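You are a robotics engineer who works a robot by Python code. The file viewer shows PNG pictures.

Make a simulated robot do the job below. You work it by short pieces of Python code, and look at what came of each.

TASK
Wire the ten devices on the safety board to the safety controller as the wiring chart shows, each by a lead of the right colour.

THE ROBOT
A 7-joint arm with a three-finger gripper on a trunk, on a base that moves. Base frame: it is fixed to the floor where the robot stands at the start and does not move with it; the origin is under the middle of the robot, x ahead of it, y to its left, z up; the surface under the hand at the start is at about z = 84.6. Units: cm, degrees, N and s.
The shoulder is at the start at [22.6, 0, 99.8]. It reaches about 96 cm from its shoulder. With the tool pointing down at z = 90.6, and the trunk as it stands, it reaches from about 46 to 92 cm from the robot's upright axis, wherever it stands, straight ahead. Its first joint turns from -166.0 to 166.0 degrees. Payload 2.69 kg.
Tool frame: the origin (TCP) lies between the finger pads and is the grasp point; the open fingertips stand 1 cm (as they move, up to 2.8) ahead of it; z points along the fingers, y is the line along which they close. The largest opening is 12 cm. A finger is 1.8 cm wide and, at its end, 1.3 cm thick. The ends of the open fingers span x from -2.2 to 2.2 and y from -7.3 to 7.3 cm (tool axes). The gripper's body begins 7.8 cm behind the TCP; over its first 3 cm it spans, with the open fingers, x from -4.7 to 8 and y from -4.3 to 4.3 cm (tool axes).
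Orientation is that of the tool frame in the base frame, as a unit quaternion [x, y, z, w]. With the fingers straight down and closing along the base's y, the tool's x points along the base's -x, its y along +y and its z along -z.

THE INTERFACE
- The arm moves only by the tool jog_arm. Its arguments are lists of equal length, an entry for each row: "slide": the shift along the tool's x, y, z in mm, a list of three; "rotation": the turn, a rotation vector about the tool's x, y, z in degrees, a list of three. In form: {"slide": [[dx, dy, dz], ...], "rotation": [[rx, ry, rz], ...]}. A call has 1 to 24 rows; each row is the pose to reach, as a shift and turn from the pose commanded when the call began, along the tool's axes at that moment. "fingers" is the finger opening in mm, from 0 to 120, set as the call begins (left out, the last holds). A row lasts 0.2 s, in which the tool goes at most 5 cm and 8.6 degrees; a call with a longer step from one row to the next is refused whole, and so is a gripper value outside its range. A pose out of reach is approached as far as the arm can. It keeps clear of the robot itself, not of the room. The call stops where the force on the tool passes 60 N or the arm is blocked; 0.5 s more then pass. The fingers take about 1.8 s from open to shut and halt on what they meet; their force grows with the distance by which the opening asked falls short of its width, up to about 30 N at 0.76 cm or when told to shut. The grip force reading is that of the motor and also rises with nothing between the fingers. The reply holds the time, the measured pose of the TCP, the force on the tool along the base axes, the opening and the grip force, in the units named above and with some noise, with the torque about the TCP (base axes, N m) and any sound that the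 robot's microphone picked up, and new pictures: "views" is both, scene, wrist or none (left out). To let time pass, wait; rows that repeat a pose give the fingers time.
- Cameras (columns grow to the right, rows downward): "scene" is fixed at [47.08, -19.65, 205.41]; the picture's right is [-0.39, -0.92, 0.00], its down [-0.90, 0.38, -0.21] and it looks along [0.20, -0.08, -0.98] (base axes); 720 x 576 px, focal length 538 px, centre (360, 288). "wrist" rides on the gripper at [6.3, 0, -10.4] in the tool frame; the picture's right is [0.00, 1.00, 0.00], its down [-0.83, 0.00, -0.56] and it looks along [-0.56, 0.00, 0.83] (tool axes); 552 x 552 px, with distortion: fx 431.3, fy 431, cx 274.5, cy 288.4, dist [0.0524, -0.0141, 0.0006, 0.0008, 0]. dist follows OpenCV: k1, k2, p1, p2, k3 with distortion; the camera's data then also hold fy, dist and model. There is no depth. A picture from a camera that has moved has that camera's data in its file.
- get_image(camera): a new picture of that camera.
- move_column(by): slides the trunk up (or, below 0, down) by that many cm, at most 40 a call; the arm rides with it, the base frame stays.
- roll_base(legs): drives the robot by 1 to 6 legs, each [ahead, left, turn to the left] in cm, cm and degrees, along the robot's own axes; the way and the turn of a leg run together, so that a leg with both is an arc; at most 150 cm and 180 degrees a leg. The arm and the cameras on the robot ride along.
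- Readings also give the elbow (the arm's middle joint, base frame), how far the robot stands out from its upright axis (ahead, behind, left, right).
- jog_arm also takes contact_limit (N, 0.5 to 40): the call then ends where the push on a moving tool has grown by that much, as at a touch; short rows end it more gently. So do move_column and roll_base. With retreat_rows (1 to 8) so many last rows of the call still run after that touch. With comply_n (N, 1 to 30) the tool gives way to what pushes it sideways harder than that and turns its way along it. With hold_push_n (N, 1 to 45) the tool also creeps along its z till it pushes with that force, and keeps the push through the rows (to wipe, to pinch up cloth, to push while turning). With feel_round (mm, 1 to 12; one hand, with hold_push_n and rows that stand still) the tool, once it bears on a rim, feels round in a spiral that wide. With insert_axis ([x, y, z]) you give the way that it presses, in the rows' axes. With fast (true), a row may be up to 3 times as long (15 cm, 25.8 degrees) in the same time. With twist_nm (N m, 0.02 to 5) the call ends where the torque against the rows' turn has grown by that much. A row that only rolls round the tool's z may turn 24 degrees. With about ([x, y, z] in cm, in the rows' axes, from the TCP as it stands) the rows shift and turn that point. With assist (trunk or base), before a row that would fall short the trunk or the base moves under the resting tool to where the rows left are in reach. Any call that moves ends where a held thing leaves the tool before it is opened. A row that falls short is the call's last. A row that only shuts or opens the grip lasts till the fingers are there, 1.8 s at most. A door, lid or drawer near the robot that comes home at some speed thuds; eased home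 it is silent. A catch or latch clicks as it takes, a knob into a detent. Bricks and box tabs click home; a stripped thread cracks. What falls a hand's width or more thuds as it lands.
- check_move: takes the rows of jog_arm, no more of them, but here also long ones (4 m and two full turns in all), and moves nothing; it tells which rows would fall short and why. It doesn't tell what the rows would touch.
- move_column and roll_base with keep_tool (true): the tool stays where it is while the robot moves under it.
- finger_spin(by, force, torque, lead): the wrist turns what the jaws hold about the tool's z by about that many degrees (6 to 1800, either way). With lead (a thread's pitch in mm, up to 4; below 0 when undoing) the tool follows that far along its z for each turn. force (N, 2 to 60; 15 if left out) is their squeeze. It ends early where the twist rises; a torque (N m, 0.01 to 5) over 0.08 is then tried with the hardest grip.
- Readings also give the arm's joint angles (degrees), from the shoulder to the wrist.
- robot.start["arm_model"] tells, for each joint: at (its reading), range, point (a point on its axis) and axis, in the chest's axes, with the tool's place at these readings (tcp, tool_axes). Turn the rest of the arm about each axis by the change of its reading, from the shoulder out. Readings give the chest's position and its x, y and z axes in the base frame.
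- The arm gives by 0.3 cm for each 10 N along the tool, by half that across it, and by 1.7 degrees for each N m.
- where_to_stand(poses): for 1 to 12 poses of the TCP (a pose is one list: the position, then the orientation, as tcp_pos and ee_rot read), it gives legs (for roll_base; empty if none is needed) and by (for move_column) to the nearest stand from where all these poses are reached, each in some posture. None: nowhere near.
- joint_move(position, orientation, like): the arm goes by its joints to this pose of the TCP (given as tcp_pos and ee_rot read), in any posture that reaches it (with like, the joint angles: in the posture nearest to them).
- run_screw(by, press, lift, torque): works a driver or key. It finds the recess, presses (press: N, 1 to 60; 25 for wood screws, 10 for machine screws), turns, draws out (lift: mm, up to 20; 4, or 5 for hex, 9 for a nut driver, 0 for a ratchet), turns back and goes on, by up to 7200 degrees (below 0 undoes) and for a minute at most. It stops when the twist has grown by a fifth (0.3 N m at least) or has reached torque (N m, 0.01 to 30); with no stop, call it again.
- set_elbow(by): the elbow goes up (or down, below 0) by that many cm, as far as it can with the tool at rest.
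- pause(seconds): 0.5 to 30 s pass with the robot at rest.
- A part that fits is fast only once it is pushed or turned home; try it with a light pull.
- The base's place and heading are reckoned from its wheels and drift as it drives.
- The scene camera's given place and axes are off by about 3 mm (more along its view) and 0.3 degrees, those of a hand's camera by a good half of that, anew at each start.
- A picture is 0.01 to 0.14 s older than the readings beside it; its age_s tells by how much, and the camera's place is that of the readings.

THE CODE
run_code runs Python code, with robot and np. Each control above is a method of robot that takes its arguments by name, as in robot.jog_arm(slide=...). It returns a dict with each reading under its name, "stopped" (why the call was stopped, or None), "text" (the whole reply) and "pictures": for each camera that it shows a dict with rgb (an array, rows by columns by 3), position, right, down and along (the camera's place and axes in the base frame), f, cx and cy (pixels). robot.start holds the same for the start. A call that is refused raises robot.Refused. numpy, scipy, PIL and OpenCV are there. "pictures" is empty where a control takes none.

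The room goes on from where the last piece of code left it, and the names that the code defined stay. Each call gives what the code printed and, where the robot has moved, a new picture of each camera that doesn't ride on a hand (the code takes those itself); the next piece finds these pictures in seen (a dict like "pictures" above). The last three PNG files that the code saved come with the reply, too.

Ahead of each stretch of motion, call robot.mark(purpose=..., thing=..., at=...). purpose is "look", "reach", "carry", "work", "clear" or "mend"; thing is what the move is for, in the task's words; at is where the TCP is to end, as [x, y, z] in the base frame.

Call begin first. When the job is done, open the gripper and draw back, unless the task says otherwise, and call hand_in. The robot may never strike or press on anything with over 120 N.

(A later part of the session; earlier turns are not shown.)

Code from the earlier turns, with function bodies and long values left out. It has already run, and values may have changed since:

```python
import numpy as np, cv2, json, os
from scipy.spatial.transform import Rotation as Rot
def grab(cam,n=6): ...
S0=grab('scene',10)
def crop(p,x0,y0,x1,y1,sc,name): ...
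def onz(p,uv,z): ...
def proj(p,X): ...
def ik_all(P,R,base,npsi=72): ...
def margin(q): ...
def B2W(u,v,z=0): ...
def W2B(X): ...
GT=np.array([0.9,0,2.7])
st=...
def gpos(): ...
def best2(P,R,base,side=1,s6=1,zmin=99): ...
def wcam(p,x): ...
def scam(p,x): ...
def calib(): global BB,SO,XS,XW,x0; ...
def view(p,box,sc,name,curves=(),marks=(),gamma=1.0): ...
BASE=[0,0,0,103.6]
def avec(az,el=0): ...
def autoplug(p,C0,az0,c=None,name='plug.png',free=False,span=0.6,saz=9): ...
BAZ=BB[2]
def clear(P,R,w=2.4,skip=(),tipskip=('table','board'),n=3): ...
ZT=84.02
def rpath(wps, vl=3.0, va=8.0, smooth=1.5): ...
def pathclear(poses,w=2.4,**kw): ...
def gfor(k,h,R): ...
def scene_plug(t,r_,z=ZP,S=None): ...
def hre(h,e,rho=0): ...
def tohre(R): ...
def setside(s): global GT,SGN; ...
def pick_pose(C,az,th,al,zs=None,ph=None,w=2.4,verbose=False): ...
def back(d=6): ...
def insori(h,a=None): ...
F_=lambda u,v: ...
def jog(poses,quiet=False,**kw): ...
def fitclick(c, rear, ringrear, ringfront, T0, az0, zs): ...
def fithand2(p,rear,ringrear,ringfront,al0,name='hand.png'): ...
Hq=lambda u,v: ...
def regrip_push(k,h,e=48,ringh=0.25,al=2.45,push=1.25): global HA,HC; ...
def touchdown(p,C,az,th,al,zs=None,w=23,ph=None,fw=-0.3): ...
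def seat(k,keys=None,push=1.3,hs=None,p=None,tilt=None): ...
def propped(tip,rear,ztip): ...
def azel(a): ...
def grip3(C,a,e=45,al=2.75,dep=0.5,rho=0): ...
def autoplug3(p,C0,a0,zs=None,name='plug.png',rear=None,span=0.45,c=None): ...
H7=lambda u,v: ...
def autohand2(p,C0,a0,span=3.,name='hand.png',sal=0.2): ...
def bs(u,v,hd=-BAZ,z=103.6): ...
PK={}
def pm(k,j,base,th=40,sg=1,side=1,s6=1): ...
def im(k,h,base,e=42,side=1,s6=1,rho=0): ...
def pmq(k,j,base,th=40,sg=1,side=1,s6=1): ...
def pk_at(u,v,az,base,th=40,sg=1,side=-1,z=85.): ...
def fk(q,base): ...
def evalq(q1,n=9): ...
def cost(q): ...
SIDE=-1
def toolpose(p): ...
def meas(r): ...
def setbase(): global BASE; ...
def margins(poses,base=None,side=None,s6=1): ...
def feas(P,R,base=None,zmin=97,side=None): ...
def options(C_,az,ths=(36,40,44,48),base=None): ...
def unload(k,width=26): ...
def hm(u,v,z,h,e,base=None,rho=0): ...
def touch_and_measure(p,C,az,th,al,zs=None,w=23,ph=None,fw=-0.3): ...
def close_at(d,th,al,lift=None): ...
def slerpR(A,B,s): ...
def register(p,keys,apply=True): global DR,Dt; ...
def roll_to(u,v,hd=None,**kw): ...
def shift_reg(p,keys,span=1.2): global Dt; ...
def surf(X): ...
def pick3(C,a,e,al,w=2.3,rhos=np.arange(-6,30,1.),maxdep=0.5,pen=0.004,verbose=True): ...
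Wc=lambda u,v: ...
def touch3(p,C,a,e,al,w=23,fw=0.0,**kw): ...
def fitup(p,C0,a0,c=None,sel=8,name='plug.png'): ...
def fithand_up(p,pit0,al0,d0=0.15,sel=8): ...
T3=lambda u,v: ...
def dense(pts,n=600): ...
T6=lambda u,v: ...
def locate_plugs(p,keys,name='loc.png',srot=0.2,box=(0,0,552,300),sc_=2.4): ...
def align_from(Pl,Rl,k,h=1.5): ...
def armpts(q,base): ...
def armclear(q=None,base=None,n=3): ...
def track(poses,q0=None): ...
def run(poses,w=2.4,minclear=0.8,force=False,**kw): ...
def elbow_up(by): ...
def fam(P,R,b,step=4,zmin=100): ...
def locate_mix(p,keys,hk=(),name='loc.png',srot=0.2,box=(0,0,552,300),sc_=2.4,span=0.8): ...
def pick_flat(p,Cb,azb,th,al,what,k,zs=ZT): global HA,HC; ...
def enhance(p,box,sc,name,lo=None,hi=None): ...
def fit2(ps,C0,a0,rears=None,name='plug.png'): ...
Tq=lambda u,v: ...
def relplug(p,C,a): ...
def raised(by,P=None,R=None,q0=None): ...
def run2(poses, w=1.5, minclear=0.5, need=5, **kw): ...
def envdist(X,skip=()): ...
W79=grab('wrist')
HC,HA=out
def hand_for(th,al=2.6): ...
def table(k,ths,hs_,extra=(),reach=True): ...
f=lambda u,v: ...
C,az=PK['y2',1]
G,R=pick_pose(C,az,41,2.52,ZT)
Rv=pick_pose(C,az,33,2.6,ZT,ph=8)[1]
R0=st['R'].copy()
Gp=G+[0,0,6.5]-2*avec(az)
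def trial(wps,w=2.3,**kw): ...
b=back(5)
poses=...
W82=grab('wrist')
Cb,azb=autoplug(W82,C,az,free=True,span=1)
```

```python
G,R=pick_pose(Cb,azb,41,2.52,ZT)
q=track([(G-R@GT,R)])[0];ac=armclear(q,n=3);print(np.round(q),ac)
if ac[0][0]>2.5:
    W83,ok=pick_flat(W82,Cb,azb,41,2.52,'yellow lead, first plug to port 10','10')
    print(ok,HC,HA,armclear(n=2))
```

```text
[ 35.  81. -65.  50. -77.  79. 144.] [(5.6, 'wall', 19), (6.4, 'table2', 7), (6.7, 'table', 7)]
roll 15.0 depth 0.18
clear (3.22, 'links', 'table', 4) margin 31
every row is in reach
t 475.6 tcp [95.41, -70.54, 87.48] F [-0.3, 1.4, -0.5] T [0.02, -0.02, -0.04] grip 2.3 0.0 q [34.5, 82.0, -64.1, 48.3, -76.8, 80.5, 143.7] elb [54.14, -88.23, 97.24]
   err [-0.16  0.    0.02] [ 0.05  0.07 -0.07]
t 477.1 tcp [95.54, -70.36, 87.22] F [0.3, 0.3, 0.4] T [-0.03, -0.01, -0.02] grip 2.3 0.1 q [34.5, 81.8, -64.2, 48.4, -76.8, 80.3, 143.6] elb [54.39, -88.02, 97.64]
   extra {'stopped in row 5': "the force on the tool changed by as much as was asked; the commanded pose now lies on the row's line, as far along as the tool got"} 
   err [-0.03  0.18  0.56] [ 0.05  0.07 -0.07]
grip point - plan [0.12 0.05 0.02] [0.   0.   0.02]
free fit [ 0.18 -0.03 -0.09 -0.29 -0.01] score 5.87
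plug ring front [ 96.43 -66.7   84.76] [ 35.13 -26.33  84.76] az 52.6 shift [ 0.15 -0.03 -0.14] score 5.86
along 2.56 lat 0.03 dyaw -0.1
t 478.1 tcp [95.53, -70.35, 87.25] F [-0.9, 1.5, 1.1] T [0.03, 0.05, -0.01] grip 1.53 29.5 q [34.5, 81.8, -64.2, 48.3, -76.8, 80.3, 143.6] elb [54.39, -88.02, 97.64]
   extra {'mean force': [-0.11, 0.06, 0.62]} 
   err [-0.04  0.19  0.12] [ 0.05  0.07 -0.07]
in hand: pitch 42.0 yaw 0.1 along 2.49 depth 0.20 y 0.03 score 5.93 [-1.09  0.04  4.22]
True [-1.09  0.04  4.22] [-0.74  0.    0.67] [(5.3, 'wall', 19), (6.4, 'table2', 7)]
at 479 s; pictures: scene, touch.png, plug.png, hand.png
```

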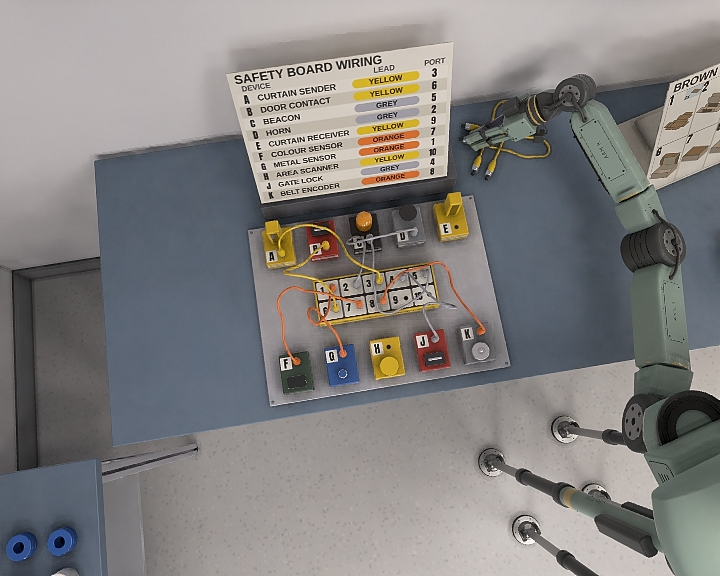

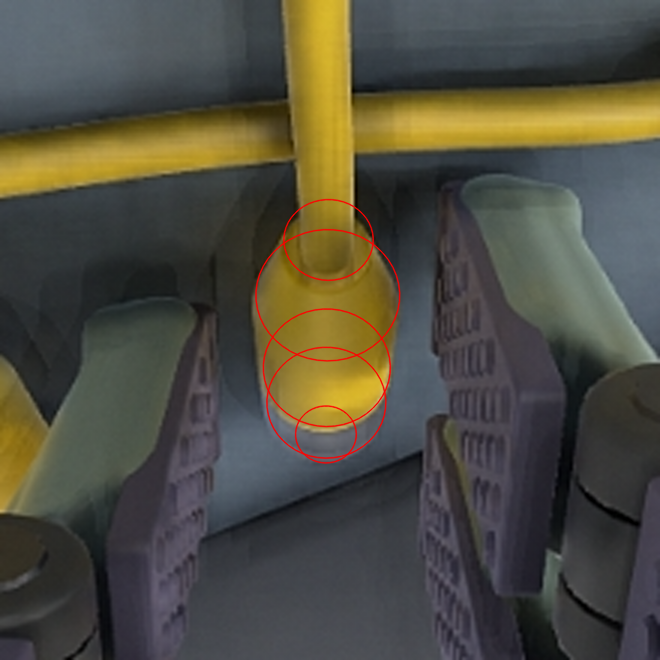

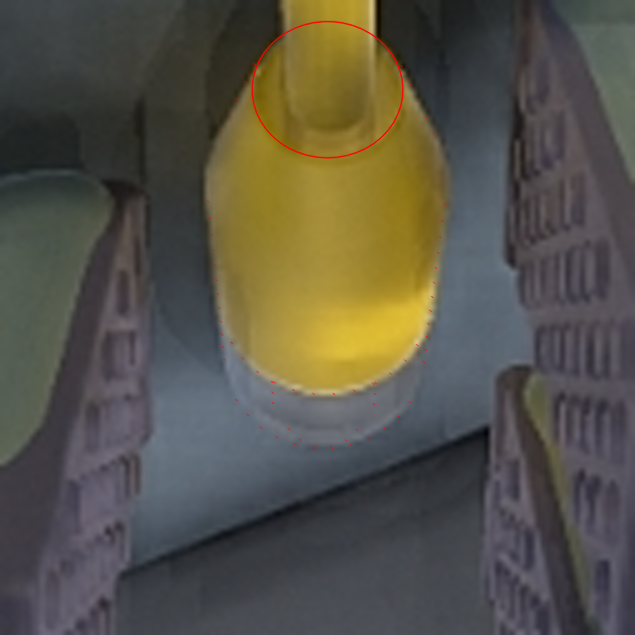

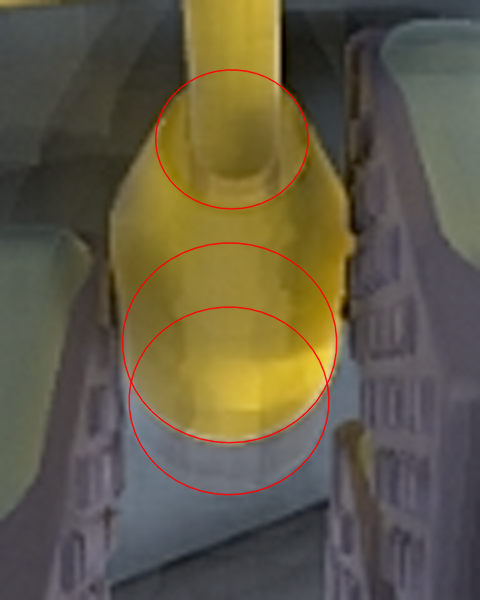

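```python
HC0,HA0=HC.copy(),HA.copy()
for k in (0,1):
    C3,az3=PK['y3',k];print(k)
    for sg in (1,-1):
        setside(sg)
        for th in (0,10,20,28):
            al=2.6
            G,R=pick_pose(C3,az3,th,al,ZT);m,q,E=best2(G-R@GT,R,BASE,SIDE,zmin=95)
            print(sg,th,clear(G-R@GT,R,n=2),int(m),None if q is None else (np.round(q),armclear(q,n=1)))
setside(1)
```

```text
0
1 0 [(2.41, 'palm', 'stand'), (2.49, 'wrist', 'chart')] 23 (array([ 25.,  99., -95.,  54., -79.,  91.,  75.]), [(2.2, 'chart', 19)])
1 10 [(2.9, 'palm', 'stand'), (3.16, 'wrist', 'chart')] 18 (array([  10.,  104., -128.,   26.,  -44.,   96.,   57.]), [(3.1, 'chart', 19)])
1 20 [(-0.43, 'wrist', 'wall'), (2.16, 'cam', 'wall')] -1 None
1 28 [(-3.69, 'wrist', 'wall'), (0.95, 'cam', 'wall')] -1 None
-1 0 [(2.13, 'links', 'stand'), (2.41, 'palm', 'stand')] 23 (array([  25.,   99.,  -95.,   54.,  -79.,   91., -105.]), [(2.2, 'chart', 19)])
-1 10 [(3.31, 'links', 'stand'), (3.32, 'tips', 'stand')] 23 (array([  24.,  100.,  -98.,   45.,  -67.,   91., -113.]), [(6.1, 'chart', 19)])
-1 20 [(3.45, 'wrist', 'wall'), (3.49, 'tips', 'stand')] 21 (array([  19.,  102., -117.,   31.,  -40.,   93., -127.]), [(3.6, 'wall', 19)])
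-1 28 [(0.75, 'wrist', 'wall'), (3.61, 'links', 'table')] -1 None
1
1 0 [(4.32, 'links', 'table'), (4.99, 'palm', 'stand')] 23 (array([ 32., 101., -95.,  64., -78.,  90.,  80.]), [(5.4, 'chart', 19)])
1 10 [(4.17, 'links', 'table'), (5.55, 'palm', 'stand')] 19 (array([  23.,  103., -108.,   45.,  -60.,   95.,   68.]), [(6.3, 'wall', 19)])
1 20 [(1.42, 'wrist', 'wall'), (3.88, 'links', 'table')] -1 None
1 28 [(-1.83, 'wrist', 'wall'), (2.92, 'cam', 'wall')] -1 None
-1 0 [(4.32, 'links', 'table'), (4.99, 'palm', 'stand')] 23 (array([  32.,  101.,  -95.,   64.,  -78.,   90., -100.]), [(5.4, 'chart', 19)])
-1 10 [(4.17, 'links', 'table'), (6.47, 'tips', 'stand')] 23 (array([  33.,   99.,  -94.,   56.,  -70.,   91., -108.]), [(8.3, 'wall', 19)])
-1 20 [(3.88, 'links', 'table'), (5.53, 'wrist', 'wall')] 23 (array([  31.,  101., -102.,   47.,  -53.,   91., -118.]), [(5.6, 'wall', 19)])
-1 28 [(2.93, 'wrist', 'wall'), (3.61, 'links', 'table')] 20 (array([  25.,  103., -120.,   34.,  -30.,   94., -130.]), [(3.2, 'wall', 19)])
at 479 s; pictures: none, as the robot has not moved
```

```python
S=grab('scene',6);sc=scam(S0,XS)
mk=[(proj(sc,np.array([SO[k]+[0,0,z] for z in (0,4,8,12)])),(255,0,0)) for k in ('9','10','H')]
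fS=view(S,(365,240,505,365),9,'/tmp/s.png',marks=mk)
print(W2B(sc['position']))
view(W79,(276,120,552,552),2.5,'/tmp/w.png')
```

```text
[-23.86   7.71 205.45]
at 479 s; pictures: s.png, w.png
```

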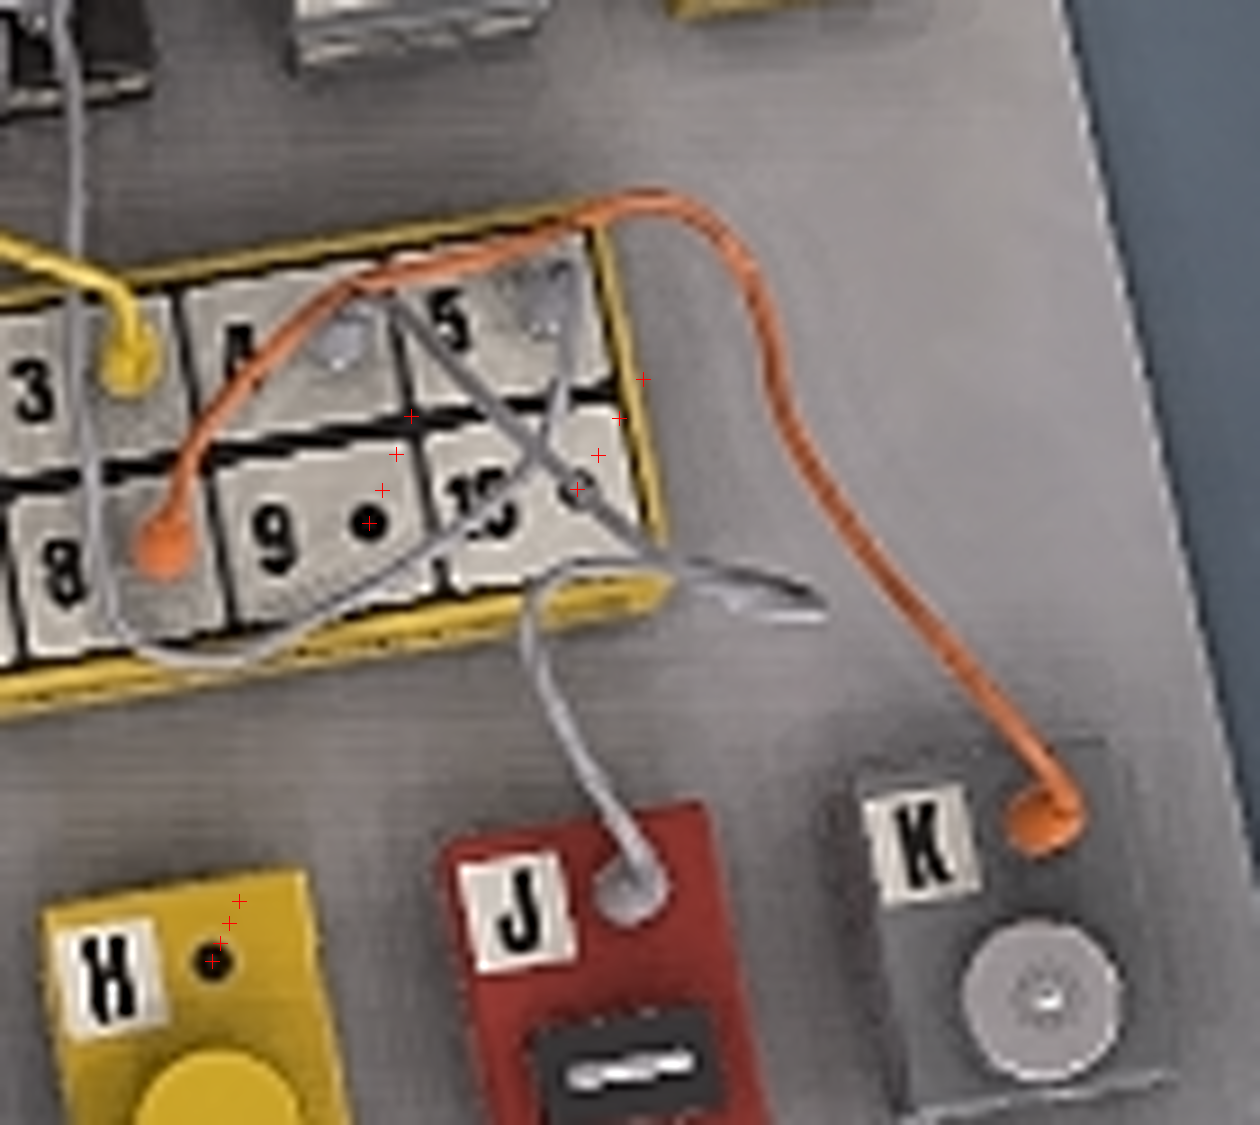

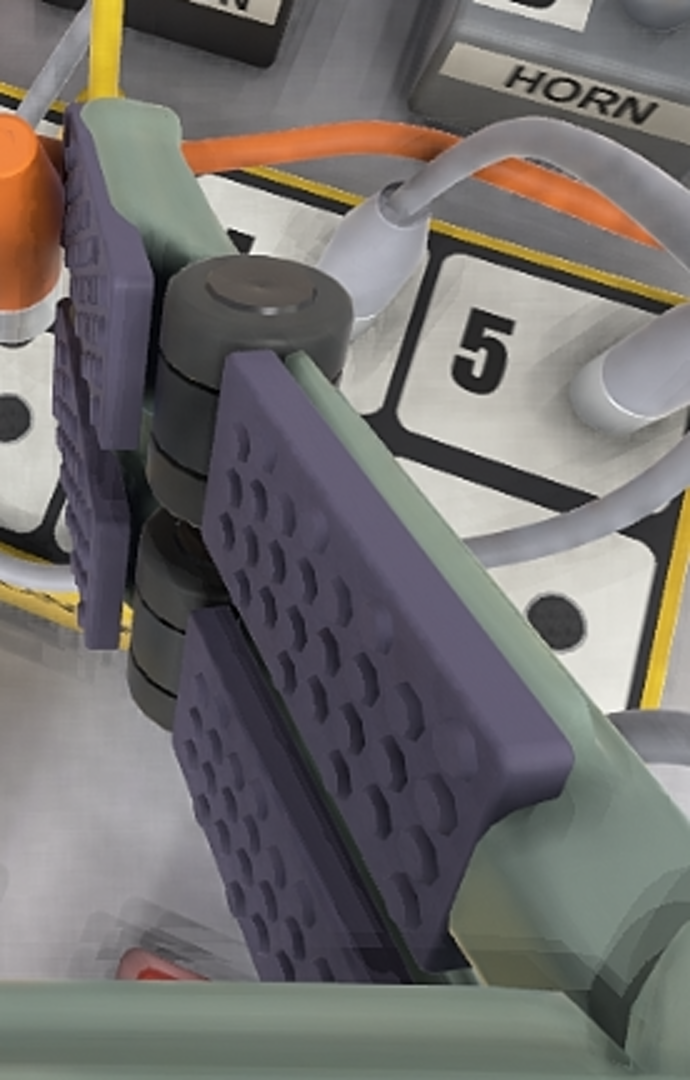

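```python
R0=st['R'].copy();print(np.round(tohre(R0)),np.round(W2B(gpos()),1))
Ri=insori(97);print(np.round(tohre(Ri)))
wA=[(B2W(32,-29.5,88.5),hre(84,52,198)),(B2W(20,-36,91),hre(88,62,165)),(B2W(4,-44,92),hre(92,66,120))]
wB=[(B2W(-5,-41,95),hre(95,62,75)),(B2W(-4,-26,101),hre(97,50,25)),(B2W(-2,-13,100.5),Ri),(gfor('10',5.0,Ri),Ri)]
poses=trial(wA+wB,w=1.5)
```

```text
[  83.   47. -158.] [ 34.  -28.7  84.6]
[97. 42.  0.]
31 (2.48, 'tips', 'plug5', 30) (-2.0, 'table2', 7, 30) [32, 31, 32, 32, 32, 31, 30, 29, 29, 29, 30, 29, 26, 23, 21, 19, 17, 15, 14, 14, 15, 15, 17, 18, 20, 21, 22, 24, 25, 25, 25]
0 [ 33.4 -29.   85.7] [  83.   48. -159.] [ 35.  83. -64.  50. -77.  81. 144.] [(3.92, 'tips', 'stand')]
3 [ 26.7 -32.4  89.6] [  87.   56. -176.] [ 45.  85. -66.  69. -78.  89. 137.] [(7.26, 'tips', 'stand')]
6 [ 18.8 -36.6  91. ] [ 89.  62. 162.] [ 55.  85. -64.  89. -77.  94. 124.] [(9.85, 'links', 'table')]
9 [ 10.8 -40.6  91.6] [ 91.  64. 140.] [ 65.  81. -60. 106. -75. 100. 106.] [(10.26, 'links', 'table')]
12 [  3.4 -43.5  92.3] [ 92.  66. 116.] [ 73.  76. -56. 119. -71. 105.  88.] [(10.97, 'links', 'table')]
15 [ -1.4 -42.2  93.8] [93. 64. 92.] [ 76.  76. -53. 127. -66. 105.  69.] [(12.43, 'links', 'table')]
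18 [ -4.8 -39.3  95.6] [94. 61. 69.] [ 73.  73. -47. 131. -63. 105.  53.] [(13.62, 'links', 'table')]
21 [ -4.4 -32.5  98.4] [94. 55. 45.] [ 62.  73. -44. 130. -66. 101.  36.] [(14.11, 'tips', 'plugK')]
24 [ -3.8 -24.9 100.8] [96. 49. 23.] [ 50.  73. -44. 125. -71.  97.  17.] [(10.81, 'tips', 'plugK')]
27 [ -2.4 -15.3 100.4] [97. 43.  4.] [ 39.  71. -48. 121. -81.  89.  -0.] [(7.95, 'tips', 'plug5')]
30 [ -2.4 -10.6  96.3] [97. 42.  0.] [ 36.  67. -54. 121. -88.  84.  -6.] [(2.48, 'tips', 'plug5')]
30 [ -2.4 -10.6  96.3] [97. 42.  0.] [ 36.  67. -54. 121. -88.  84.  -6.] [(2.48, 'tips', 'plug5')]
at 479 s; pictures: none, as the robot has not moved
```

```python
def raised(by,P=None,R=None,q0=None):
    P=st['P'] if P is None else P;R=st['R'] if R is None else R
    q0=np.array(st['last']['joint angles'] if q0 is None else q0);b=BASE[:3]+[st['last']['chest position'][2]+.15]
    q,E=ik_all(P,R,b,360);i0=np.linalg.norm(q-q0,axis=1).argmin()
    d=np.abs(E[:,2]-E[i0,2]-by)*10+np.linalg.norm(q-q0,axis=1)*0.05;return q[d.argmin()]
for by in (6,9,12):
    q0=raised(by);qs=track(poses,q0);ac=[armclear(q,n=1)[0] for q in qs]
    print(by,np.round(q0),armclear(q0,n=2),min(ac),np.round(qs[-1]),[int(margin(q[None])[0]) for q in qs])
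```

```text
6 [ 37.  94. -93.  48. -47.  69. 137.] [(5.3, 'wall', 19), (10.4, 'sign', 15)] (5.2, 'table2', 7) [ 44.  80. -64. 121. -80.  70.  -7.] [28, 25, 23, 21, 20, 18, 18, 18, 19, 20, 21, 23, 25, 25, 22, 20, 18, 16, 15, 16, 16, 17, 18, 20, 21, 22, 24, 26, 26, 26, 26]
9 [  36.  100. -107.   48.  -31.   65.  132.] [(5.3, 'wall', 19), (10.7, 'sign', 16)] (5.8, 'wall', 19) [ 47.  87. -69. 121. -74.  62.  -9.] [22, 18, 15, 13, 10, 10, 9, 9, 10, 10, 11, 13, 15, 17, 19, 20, 18, 16, 15, 16, 16, 17, 18, 20, 21, 22, 24, 26, 26, 26, 26]
12 [  33.  106. -123.   48.  -12.   63.  125.] [(5.3, 'wall', 19), (11.2, 'sign', 16)] (5.8, 'wall', 19) [ 48.  90. -71. 121. -72.  59. -10.] [15, 11, 7, 5, 2, 1, 0, 0, 1, 3, 6, 9, 11, 13, 15, 17, 18, 16, 15, 16, 16, 17, 18, 20, 21, 22, 24, 26, 26, 26, 26]
at 479 s; pictures: none, as the robot has not moved
```

```python
posesA=trial(wA,w=1.5)
print([armclear(q,n=1)[0][0] for q in track(posesA)])
```

```text
14 (3.91, 'tips', 'stand', 0) (4.0, 'table2', 7, 13) [32, 31, 32, 32, 32, 32, 30, 29, 29, 29, 30, 29, 29, 27]
0 [ 33.4 -29.   85.6] [  83.   48. -159.] [ 35.  83. -65.  50. -77.  81. 144.] [(3.91, 'tips', 'stand')]
3 [ 27.1 -32.2  89.5] [  87.   56. -175.] [ 44.  85. -66.  68. -78.  88. 138.] [(7.06, 'tips', 'stand')]
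6 [ 19.5 -36.2  90.9] [ 89.  62. 164.] [ 55.  85. -65.  88. -77.  94. 125.] [(9.8, 'links', 'table')]
9 [ 11.8 -40.1  91.5] [ 91.  64. 142.] [ 65.  82. -61. 104. -75.  99. 108.] [(10.21, 'links', 'table')]
12 [  4.9 -43.6  91.9] [ 92.  66. 123.] [ 73.  78. -57. 117. -72. 104.  92.] [(10.66, 'links', 'table')]
13 [  4. -44.  92.] [ 92.  66. 120.] [ 74.  77. -57. 118. -72. 105.  90.] [(10.73, 'links', 'table')]
[5.7, 6.9, 8.6, 8.5, 8.5, 8.6, 8.3, 7.9, 7.1, 6.4, 5.6, 4.8, 4.1, 4.0]
at 479 s; pictures: none, as the robot has not moved
```

```python
wA=[(B2W(32,-29.5,88.5),hre(84,52,198)),(B2W(21,-34.5,90.5),hre(88,61,168)),(B2W(11,-40.5,91),hre(91,64,142))]
posesA=rpath(wA,vl=2.8,va=8.4)
robot.mark(purpose='carry',thing='yellow lead, first plug to port 10',at=[float(v) for v in np.round(gfor('10',5,Ri)-Ri@GT,1)])
r=run(posesA,w=1.5)
W84=grab('wrist');view(W84,(0,0,552,552),1.6,'/tmp/w.png')
crop(grab('scene',3),420,70,620,290,5,'/tmp/s.png')
```

```text
12 rows; clear (3.87, 'tips', 'stand', 0) arm (5.7, 'wall', 19, 0) margins [32, 31, 32, 33, 32, 32, 31, 30, 29, 30, 30, 30] q end [ 66.  81. -62. 106. -75.  99. 108.]
every row is in reach
t 481.5 tcp [69.73, -75.58, 93.72] F [-0.1, -0.2, -0.1] T [0.02, -0.01, -0.02] grip 1.53 29.6 q [65.8, 80.4, -61.5, 106.1, -75.5, 98.7, 107.7] elb [40.52, -101.85, 96.96]
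   err [-0.21  0.19 -0.02] [ 0.07 -0.19 -0.03]
arm clear now [(5.8, 'table2', 7)]
at 481 s; pictures: scene, w.png, s.png
```

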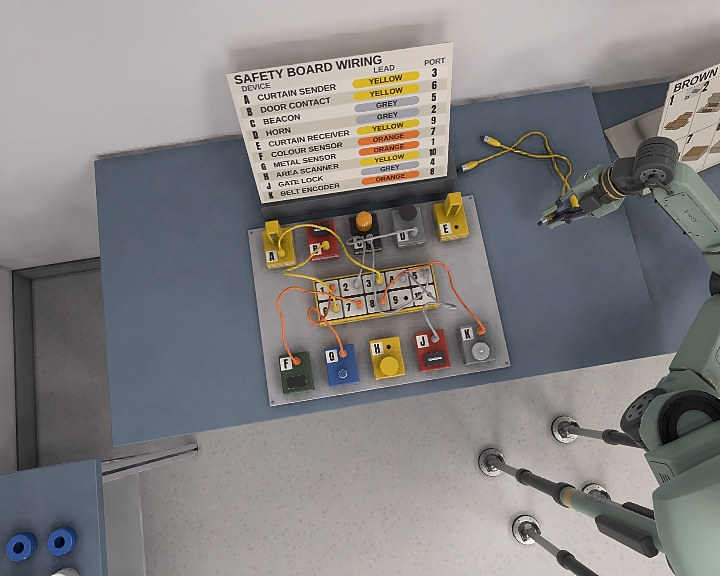

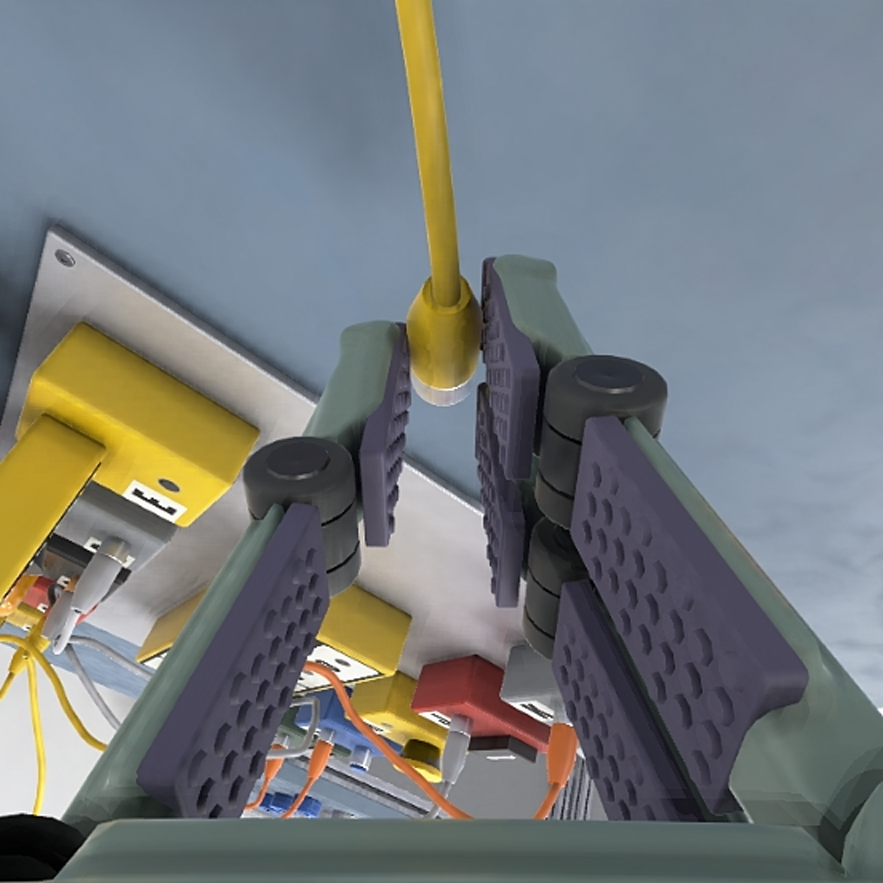

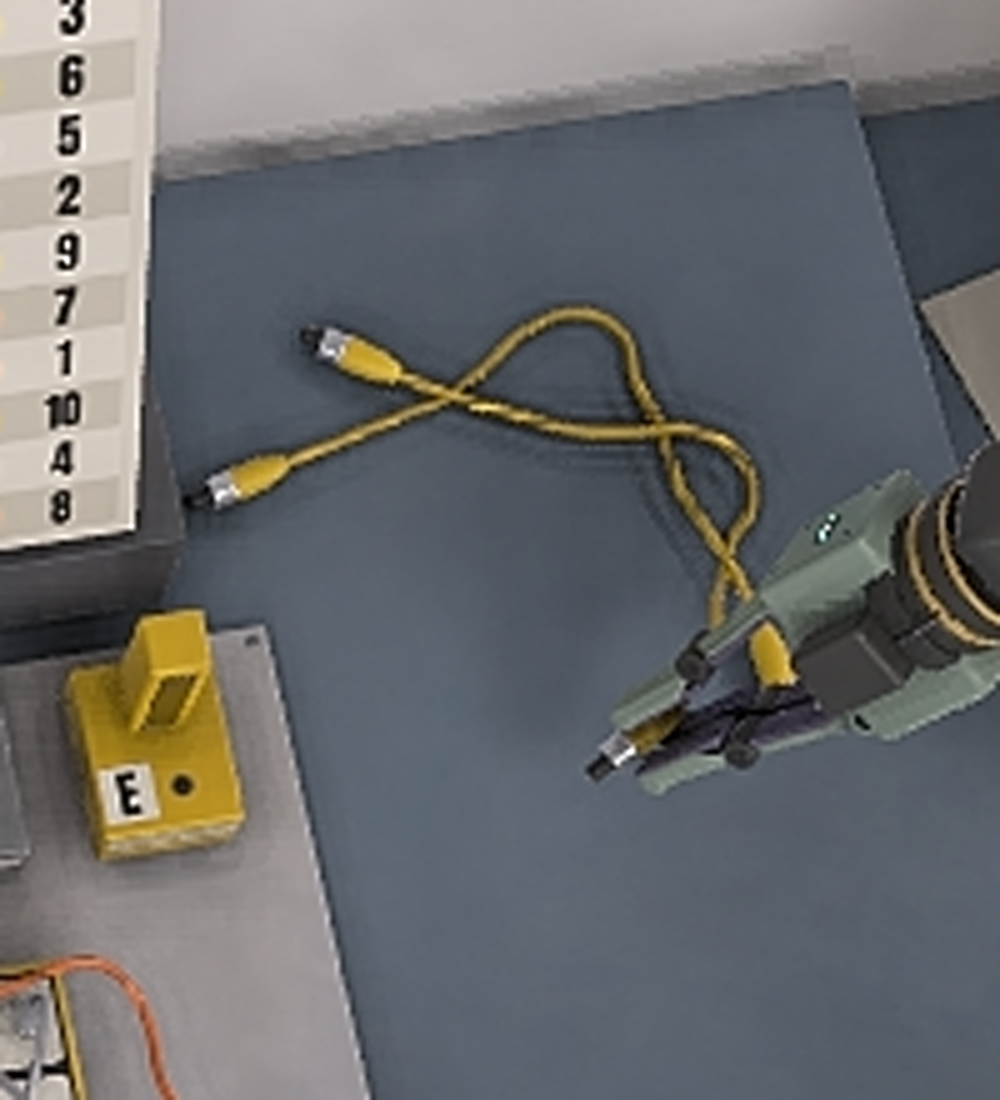

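```python
f=lambda u,v:np.array([420+(u+.5)/5-.5,70+(v+.5)/5-.5])
for nm,px,z in (('y3_1 body',(770,655),84.8),('cross1',(735,570),87),('cross2',(660,430),85),('cross3',(460,395),85),('y2_0 rear',(400,378),84.8),('y3_0 rear',(287,462),84.8),('y3_0 tip',(185,505),84.8),('U',(752,480),85)):
    print(nm,np.round(W2B(onz(sc,f(*px),z)),1))
posesA=trial([(B2W(11,-44,99),hre(92,64,125)),(B2W(9,-45,108),hre(93,62,105))],w=1.5)
print([armclear(q,n=1)[0][0] for q in track(posesA)])
```

```text
y3_1 body [ 15.1 -49.7  84.8]
cross1 [ 18.8 -48.1  87. ]
cross2 [ 27.1 -47.2  85. ]
cross3 [ 30.5 -38.1  85. ]
y2_0 rear [ 31.9 -35.5  84.8]
y3_0 rear [ 28.5 -29.1  84.8]
y3_0 tip [ 27.1 -23.8  84.8]
U [ 23.9 -50.9  85. ]
8 (10.73, 'links', 'table', 0) (6.2, 'table2', 7, 0) [29, 27, 25, 23, 21, 19, 18, 17]
0 [ 11.  -41.   92.1] [ 91.  64. 140.] [ 66.  81. -60. 105. -75. 100. 105.] [(10.73, 'links', 'table')]
3 [ 10.7 -43.8  99.6] [ 92.  64. 124.] [ 65.  87. -53.  99. -68. 106.  88.] [(18.1, 'links', 'table')]
6 [  9.2 -44.9 107.1] [ 93.  62. 107.] [ 66.  94. -48.  93. -61. 110.  72.] [(22.55, 'tips', 'chart')]
7 [  9. -45. 108.] [ 93.  62. 105.] [ 66.  95. -48.  92. -60. 111.  70.] [(22.71, 'tips', 'chart')]
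[6.2, 7.2, 8.5, 10.3, 11.8, 13.2, 13.7, 13.9]
at 481 s; pictures: none, as the robot has not moved
```

```python
posesA=rpath([(B2W(11,-44,99),hre(92,64,125)),(B2W(9,-45,108),hre(93,62,105))],vl=2.2,va=8.4)
r=run(posesA,w=1.5)
W85=grab('wrist');view(W85,(0,0,552,552),1.6,'/tmp/w.png')
crop(grab('scene',3),440,70,660,290,5,'/tmp/s.png')
```

```text
10 rows; clear (10.48, 'links', 'table', 0) arm (6.1, 'table2', 7, 0) margins [29, 28, 26, 25, 23, 22, 20, 19, 18, 17] q end [ 66.  95. -48.  92. -60. 111.  70.]
every row is in reach
t 483.9 tcp [66.37, -80.01, 110.46] F [0.3, -0.7, -0.4] T [-0.01, -0.01, 0.0] grip 1.53 30.2 q [71.2, 102.3, -55.4, 91.9, -52.3, 103.4, 64.2] elb [37.19, -102.31, 110.75]
   err [-0.19  0.15 -0.03] [-0.06  0.1  -0.17]
arm clear now [(15.4, 'table2', 0)]
at 485 s; pictures: scene, w.png, s.png
```

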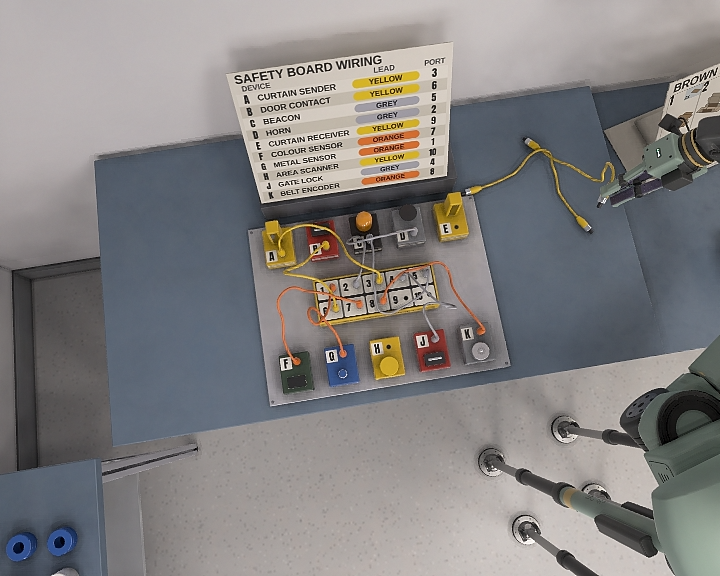

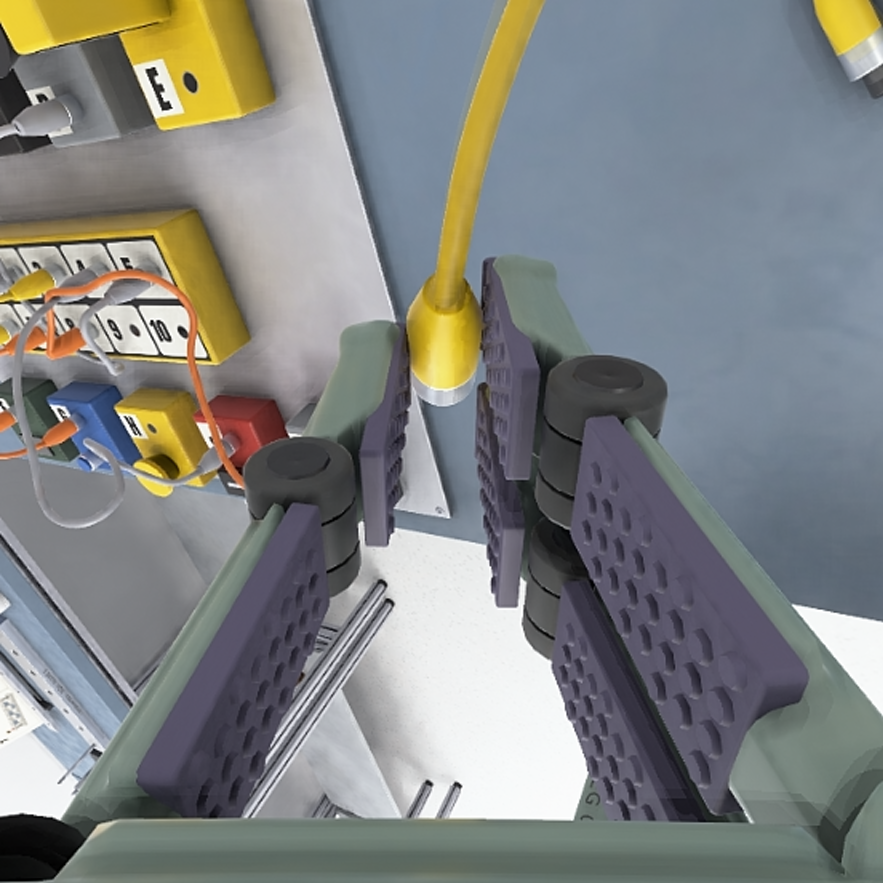

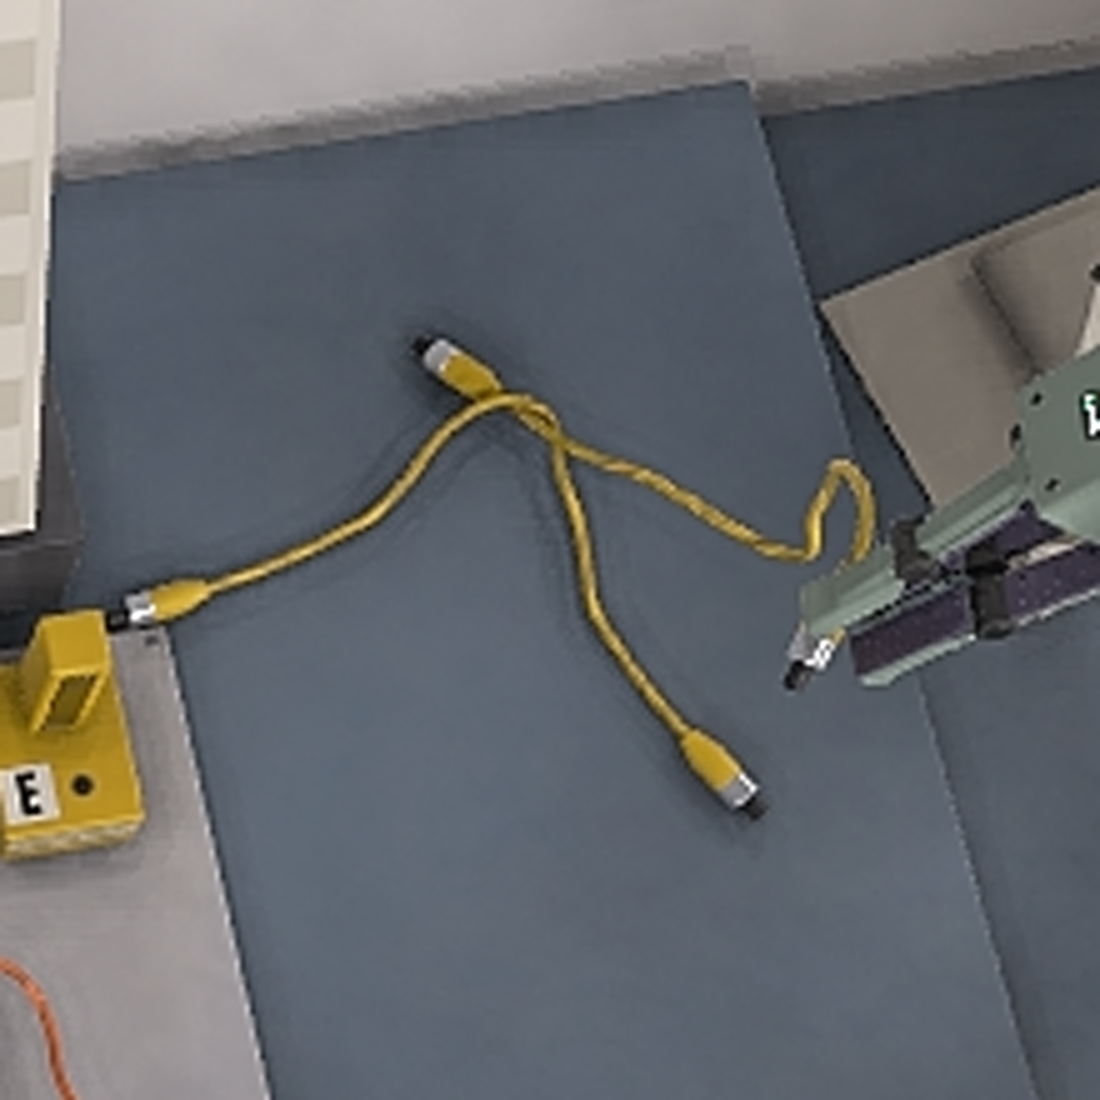

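```python
S=grab('scene',10)
fS=view(S,(510,125,580,185),14,'/tmp/s.png')
view(W85,(0,100,200,350),4,'/tmp/w.png')
```

```text
at 485 s; pictures: s.png, w.png
```

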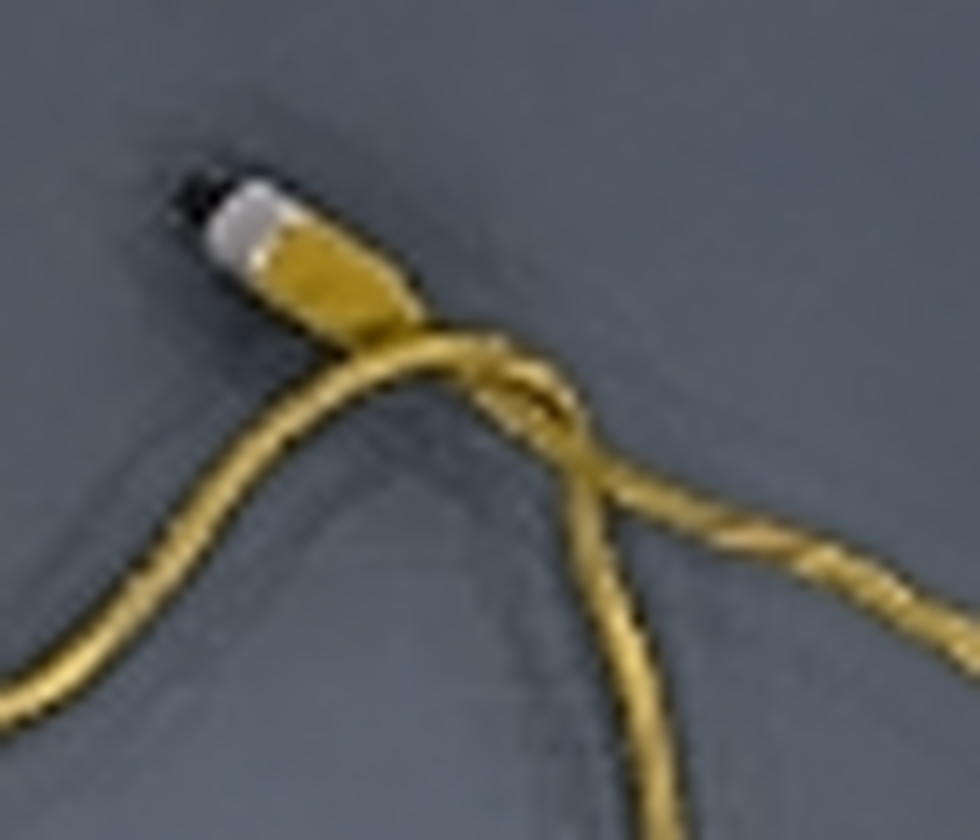

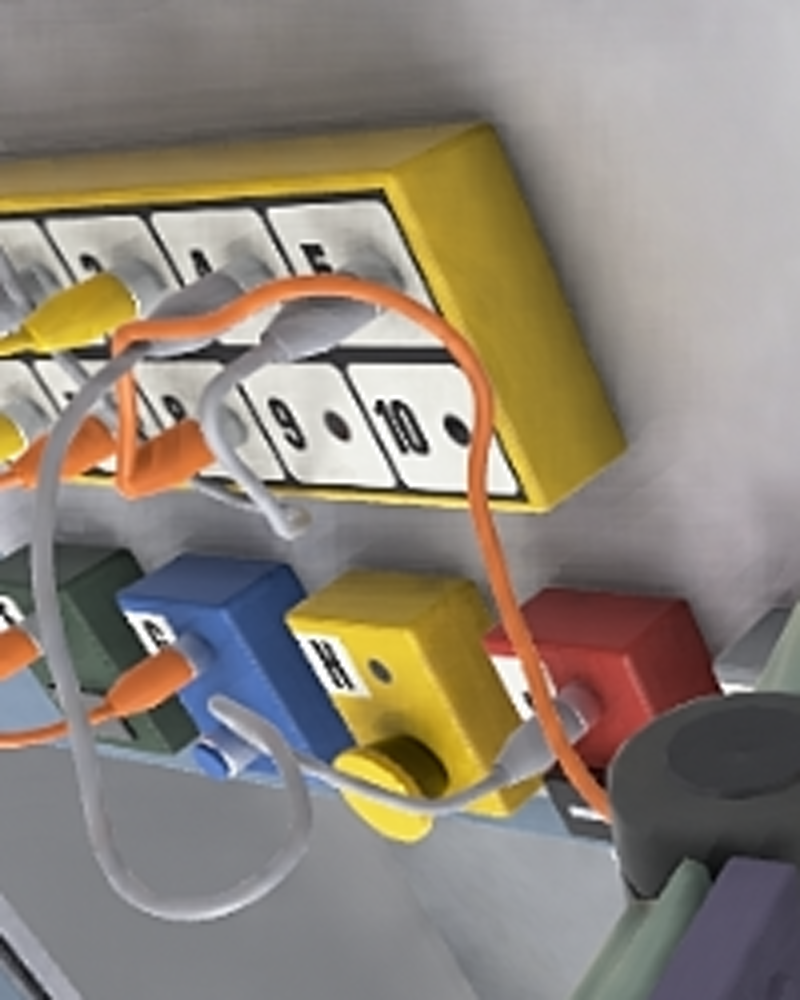

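```python
fs=lambda u,v:np.array([365+(u+.5)/9-.5,240+(v+.5)/9-.5])
fw=lambda u,v:np.array([0+(u+.5)/4-.5,100+(v+.5)/4-.5])
cw=wcam(W85,XW);sc=scam(S0,XS)
print(proj(cw,np.array([SO['9'],SO['10'],SO['H']])),fw(338,424),fw(458,430),fw(381,670))
dw=np.mean([fw(338,424),fw(458,430),fw(381,670)],0)-proj(cw,np.array([SO['9'],SO['10'],SO['H']])).mean(0)
def dense(pl,n=400):
    pl=np.array(pl,float);s=np.r_[0,np.cumsum(np.linalg.norm(np.diff(pl,axis=0),axis=1))];t=np.linspace(0,s[-1],n);return np.array([np.interp(t,s,pl[:,j]) for j in range(pl.shape[1])]).T
def tri(sp,wp,n=60):
    A=dense([fs(*p) for p in sp],n);Bw=dense([fw(*p)-dw for p in wp],200);zs=np.arange(85,108,.1)
    cost=np.zeros((n,200));Z=np.zeros((n,200,3))
    for i,a in enumerate(A):
        X=np.array([onz(sc,a,z) for z in (85.,108.)]);X=X[0]+np.outer((zs-85)/23,X[1]-X[0]);uv=proj(cw,X)
        D=np.linalg.norm(uv[:,None]-Bw[None],axis=2);cost[i]=D.min(0);Z[i]=X[D.argmin(0)]
    acc=cost.copy();bk=np.zeros((n,200),int);acc[0]+=np.arange(200)*0.3
    for i in range(1,n):
        for j in range(200):
            js=np.arange(max(0,j-14),j+1);c=acc[i-1,js]+0.4*np.sum((Z[i-1,js]-Z[i,j])**2,axis=1);bk[i,j]=js[c.argmin()];acc[i,j]+=c.min()
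    j=(acc[-1]+np.arange(200)[::-1]*0.3).argmin();out=[]
    for i in range(n-1,-1,-1): out.append((Z[i,j],cost[i,j]));j=bk[i,j]
    return np.array([o[0] for o in out[::-1]]),np.mean([o[1] for o in out])
CAB={}
CAB['J4'],e1=tri([(345,320),(362,297),(392,305),(440,360),(520,435),(600,510),(680,570),(740,605),(790,618),(825,612),(800,592),(740,572),(660,565),(590,565),(545,585),(528,630),(545,690),(590,780),(640,860)],[(150,350),(95,390),(55,460),(42,560),(58,700),(85,810),(115,885),(190,916),(260,895),(300,850),(302,800),(275,745),(215,705),(250,730),(310,770),(380,795),(440,806),(500,775)])
CAB['C5'],e2=tri([(552,295),(566,265),(575,320),(565,390),(545,450),(505,500),(440,545),(370,595),(300,635),(230,663),(170,660)],[(268,355),(225,375),(207,410),(222,455),(255,495),(280,528),(303,518),(280,518),(240,508),(200,488)])
CAB['K8'],e3=tri([(168,530),(190,460),(260,370),(350,290),(450,268),(560,230),(640,198),(700,215),(755,280),(775,390),(830,490),(930,620),(1040,745),(1070,790)],[(130,492),(124,420),(122,340),(160,330),(215,322),(280,292),(340,285),(410,305),(465,355),(485,410),(478,490),(505,600),(545,720),(575,785),(610,815)])
for k,X in CAB.items(): print(k,e1,e2,e3);print(np.round(W2B(X)[::3],1))
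```

```text
[[ 87.47 207.74]
 [117.66 208.96]
 [ 97.44 268.64]] [ 84.12 205.62] [114.12 207.12] [ 94.88 267.12]
J4 0.4886187955658724 0.6438334514859668 1.4798894257532715
[[  1.9  -5.5  92.8]
 [  1.2  -6.2  96.4]
 [ -0.5  -6.7  98.5]
 [ -1.9  -7.3  99.7]
 [ -3.2  -8.  100.7]
 [ -4.4  -8.6 101.6]
 [ -5.6  -9.3 102.5]
 [ -6.7 -10.1 103.1]
 [ -7.6 -11.  103.2]
 [ -8.2 -12.2 102.7]
 [ -8.2 -13.4 101.9]
 [ -7.  -12.9  99.4]
 [ -6.4 -11.7  98.8]
 [ -6.  -10.5  98.4]
 [ -5.8  -9.2  98.1]
 [ -6.4  -8.1  97.6]
 [ -7.6  -7.9  97. ]
 [ -8.9  -8.2  96.6]
 [-10.1  -8.7  95.8]
 [-11.3  -9.3  94.9]]
C5 0.4886187955658724 0.6438334514859668 1.4798894257532715
[[  1.7 -10.5  92.8]
 [  2.  -10.7  94.4]
 [  1.  -10.5  95.2]
 [  0.2 -10.4  95.3]
 [ -0.5 -10.2  95. ]
 [ -1.3  -9.9  94.8]
 [ -1.9  -9.6  94.5]
 [ -2.5  -9.1  94.1]
 [ -2.8  -8.7  93.1]
 [ -3.2  -8.   92.7]
 [ -3.5  -7.4  92.3]
 [ -3.8  -6.7  91.9]
 [ -4.1  -6.   91.5]
 [ -4.4  -5.3  91.1]
 [ -4.6  -4.6  90.6]
 [ -4.8  -3.8  90.2]
 [ -5.   -3.1  89.9]
 [ -5.2  -2.3  89.7]
 [ -5.3  -1.5  89.5]
 [ -5.1  -0.7  89.6]]
K8 0.4886187955658724 0.6438334514859668 1.4798894257532715
[[ -2.4  -0.4  92.6]
 [ -0.8  -1.2  92.3]
 [  0.3  -2.4  92.5]
 [  1.3  -3.7  92.8]
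 [  2.1  -5.1  93.3]
 [  2.6  -6.7  93. ]
 [  2.8  -8.4  93. ]
 [  3.1 -10.   92.9]
 [  3.5 -11.7  92.7]
 [  3.6 -13.4  92.7]
 [  2.9 -14.8  91.8]
 [  1.4 -15.6  91.4]
 [ -0.3 -15.6  91.4]
 [ -2.2 -15.6  92.7]
 [ -3.9 -15.9  93.4]
 [ -5.5 -16.4  94.1]
 [ -7.1 -17.   94.8]
 [ -8.6 -17.6  95.3]
 [ -9.9 -18.4  95.3]
 [-11.3 -19.2  95.3]]
at 485 s; pictures: none, as the robot has not moved
```

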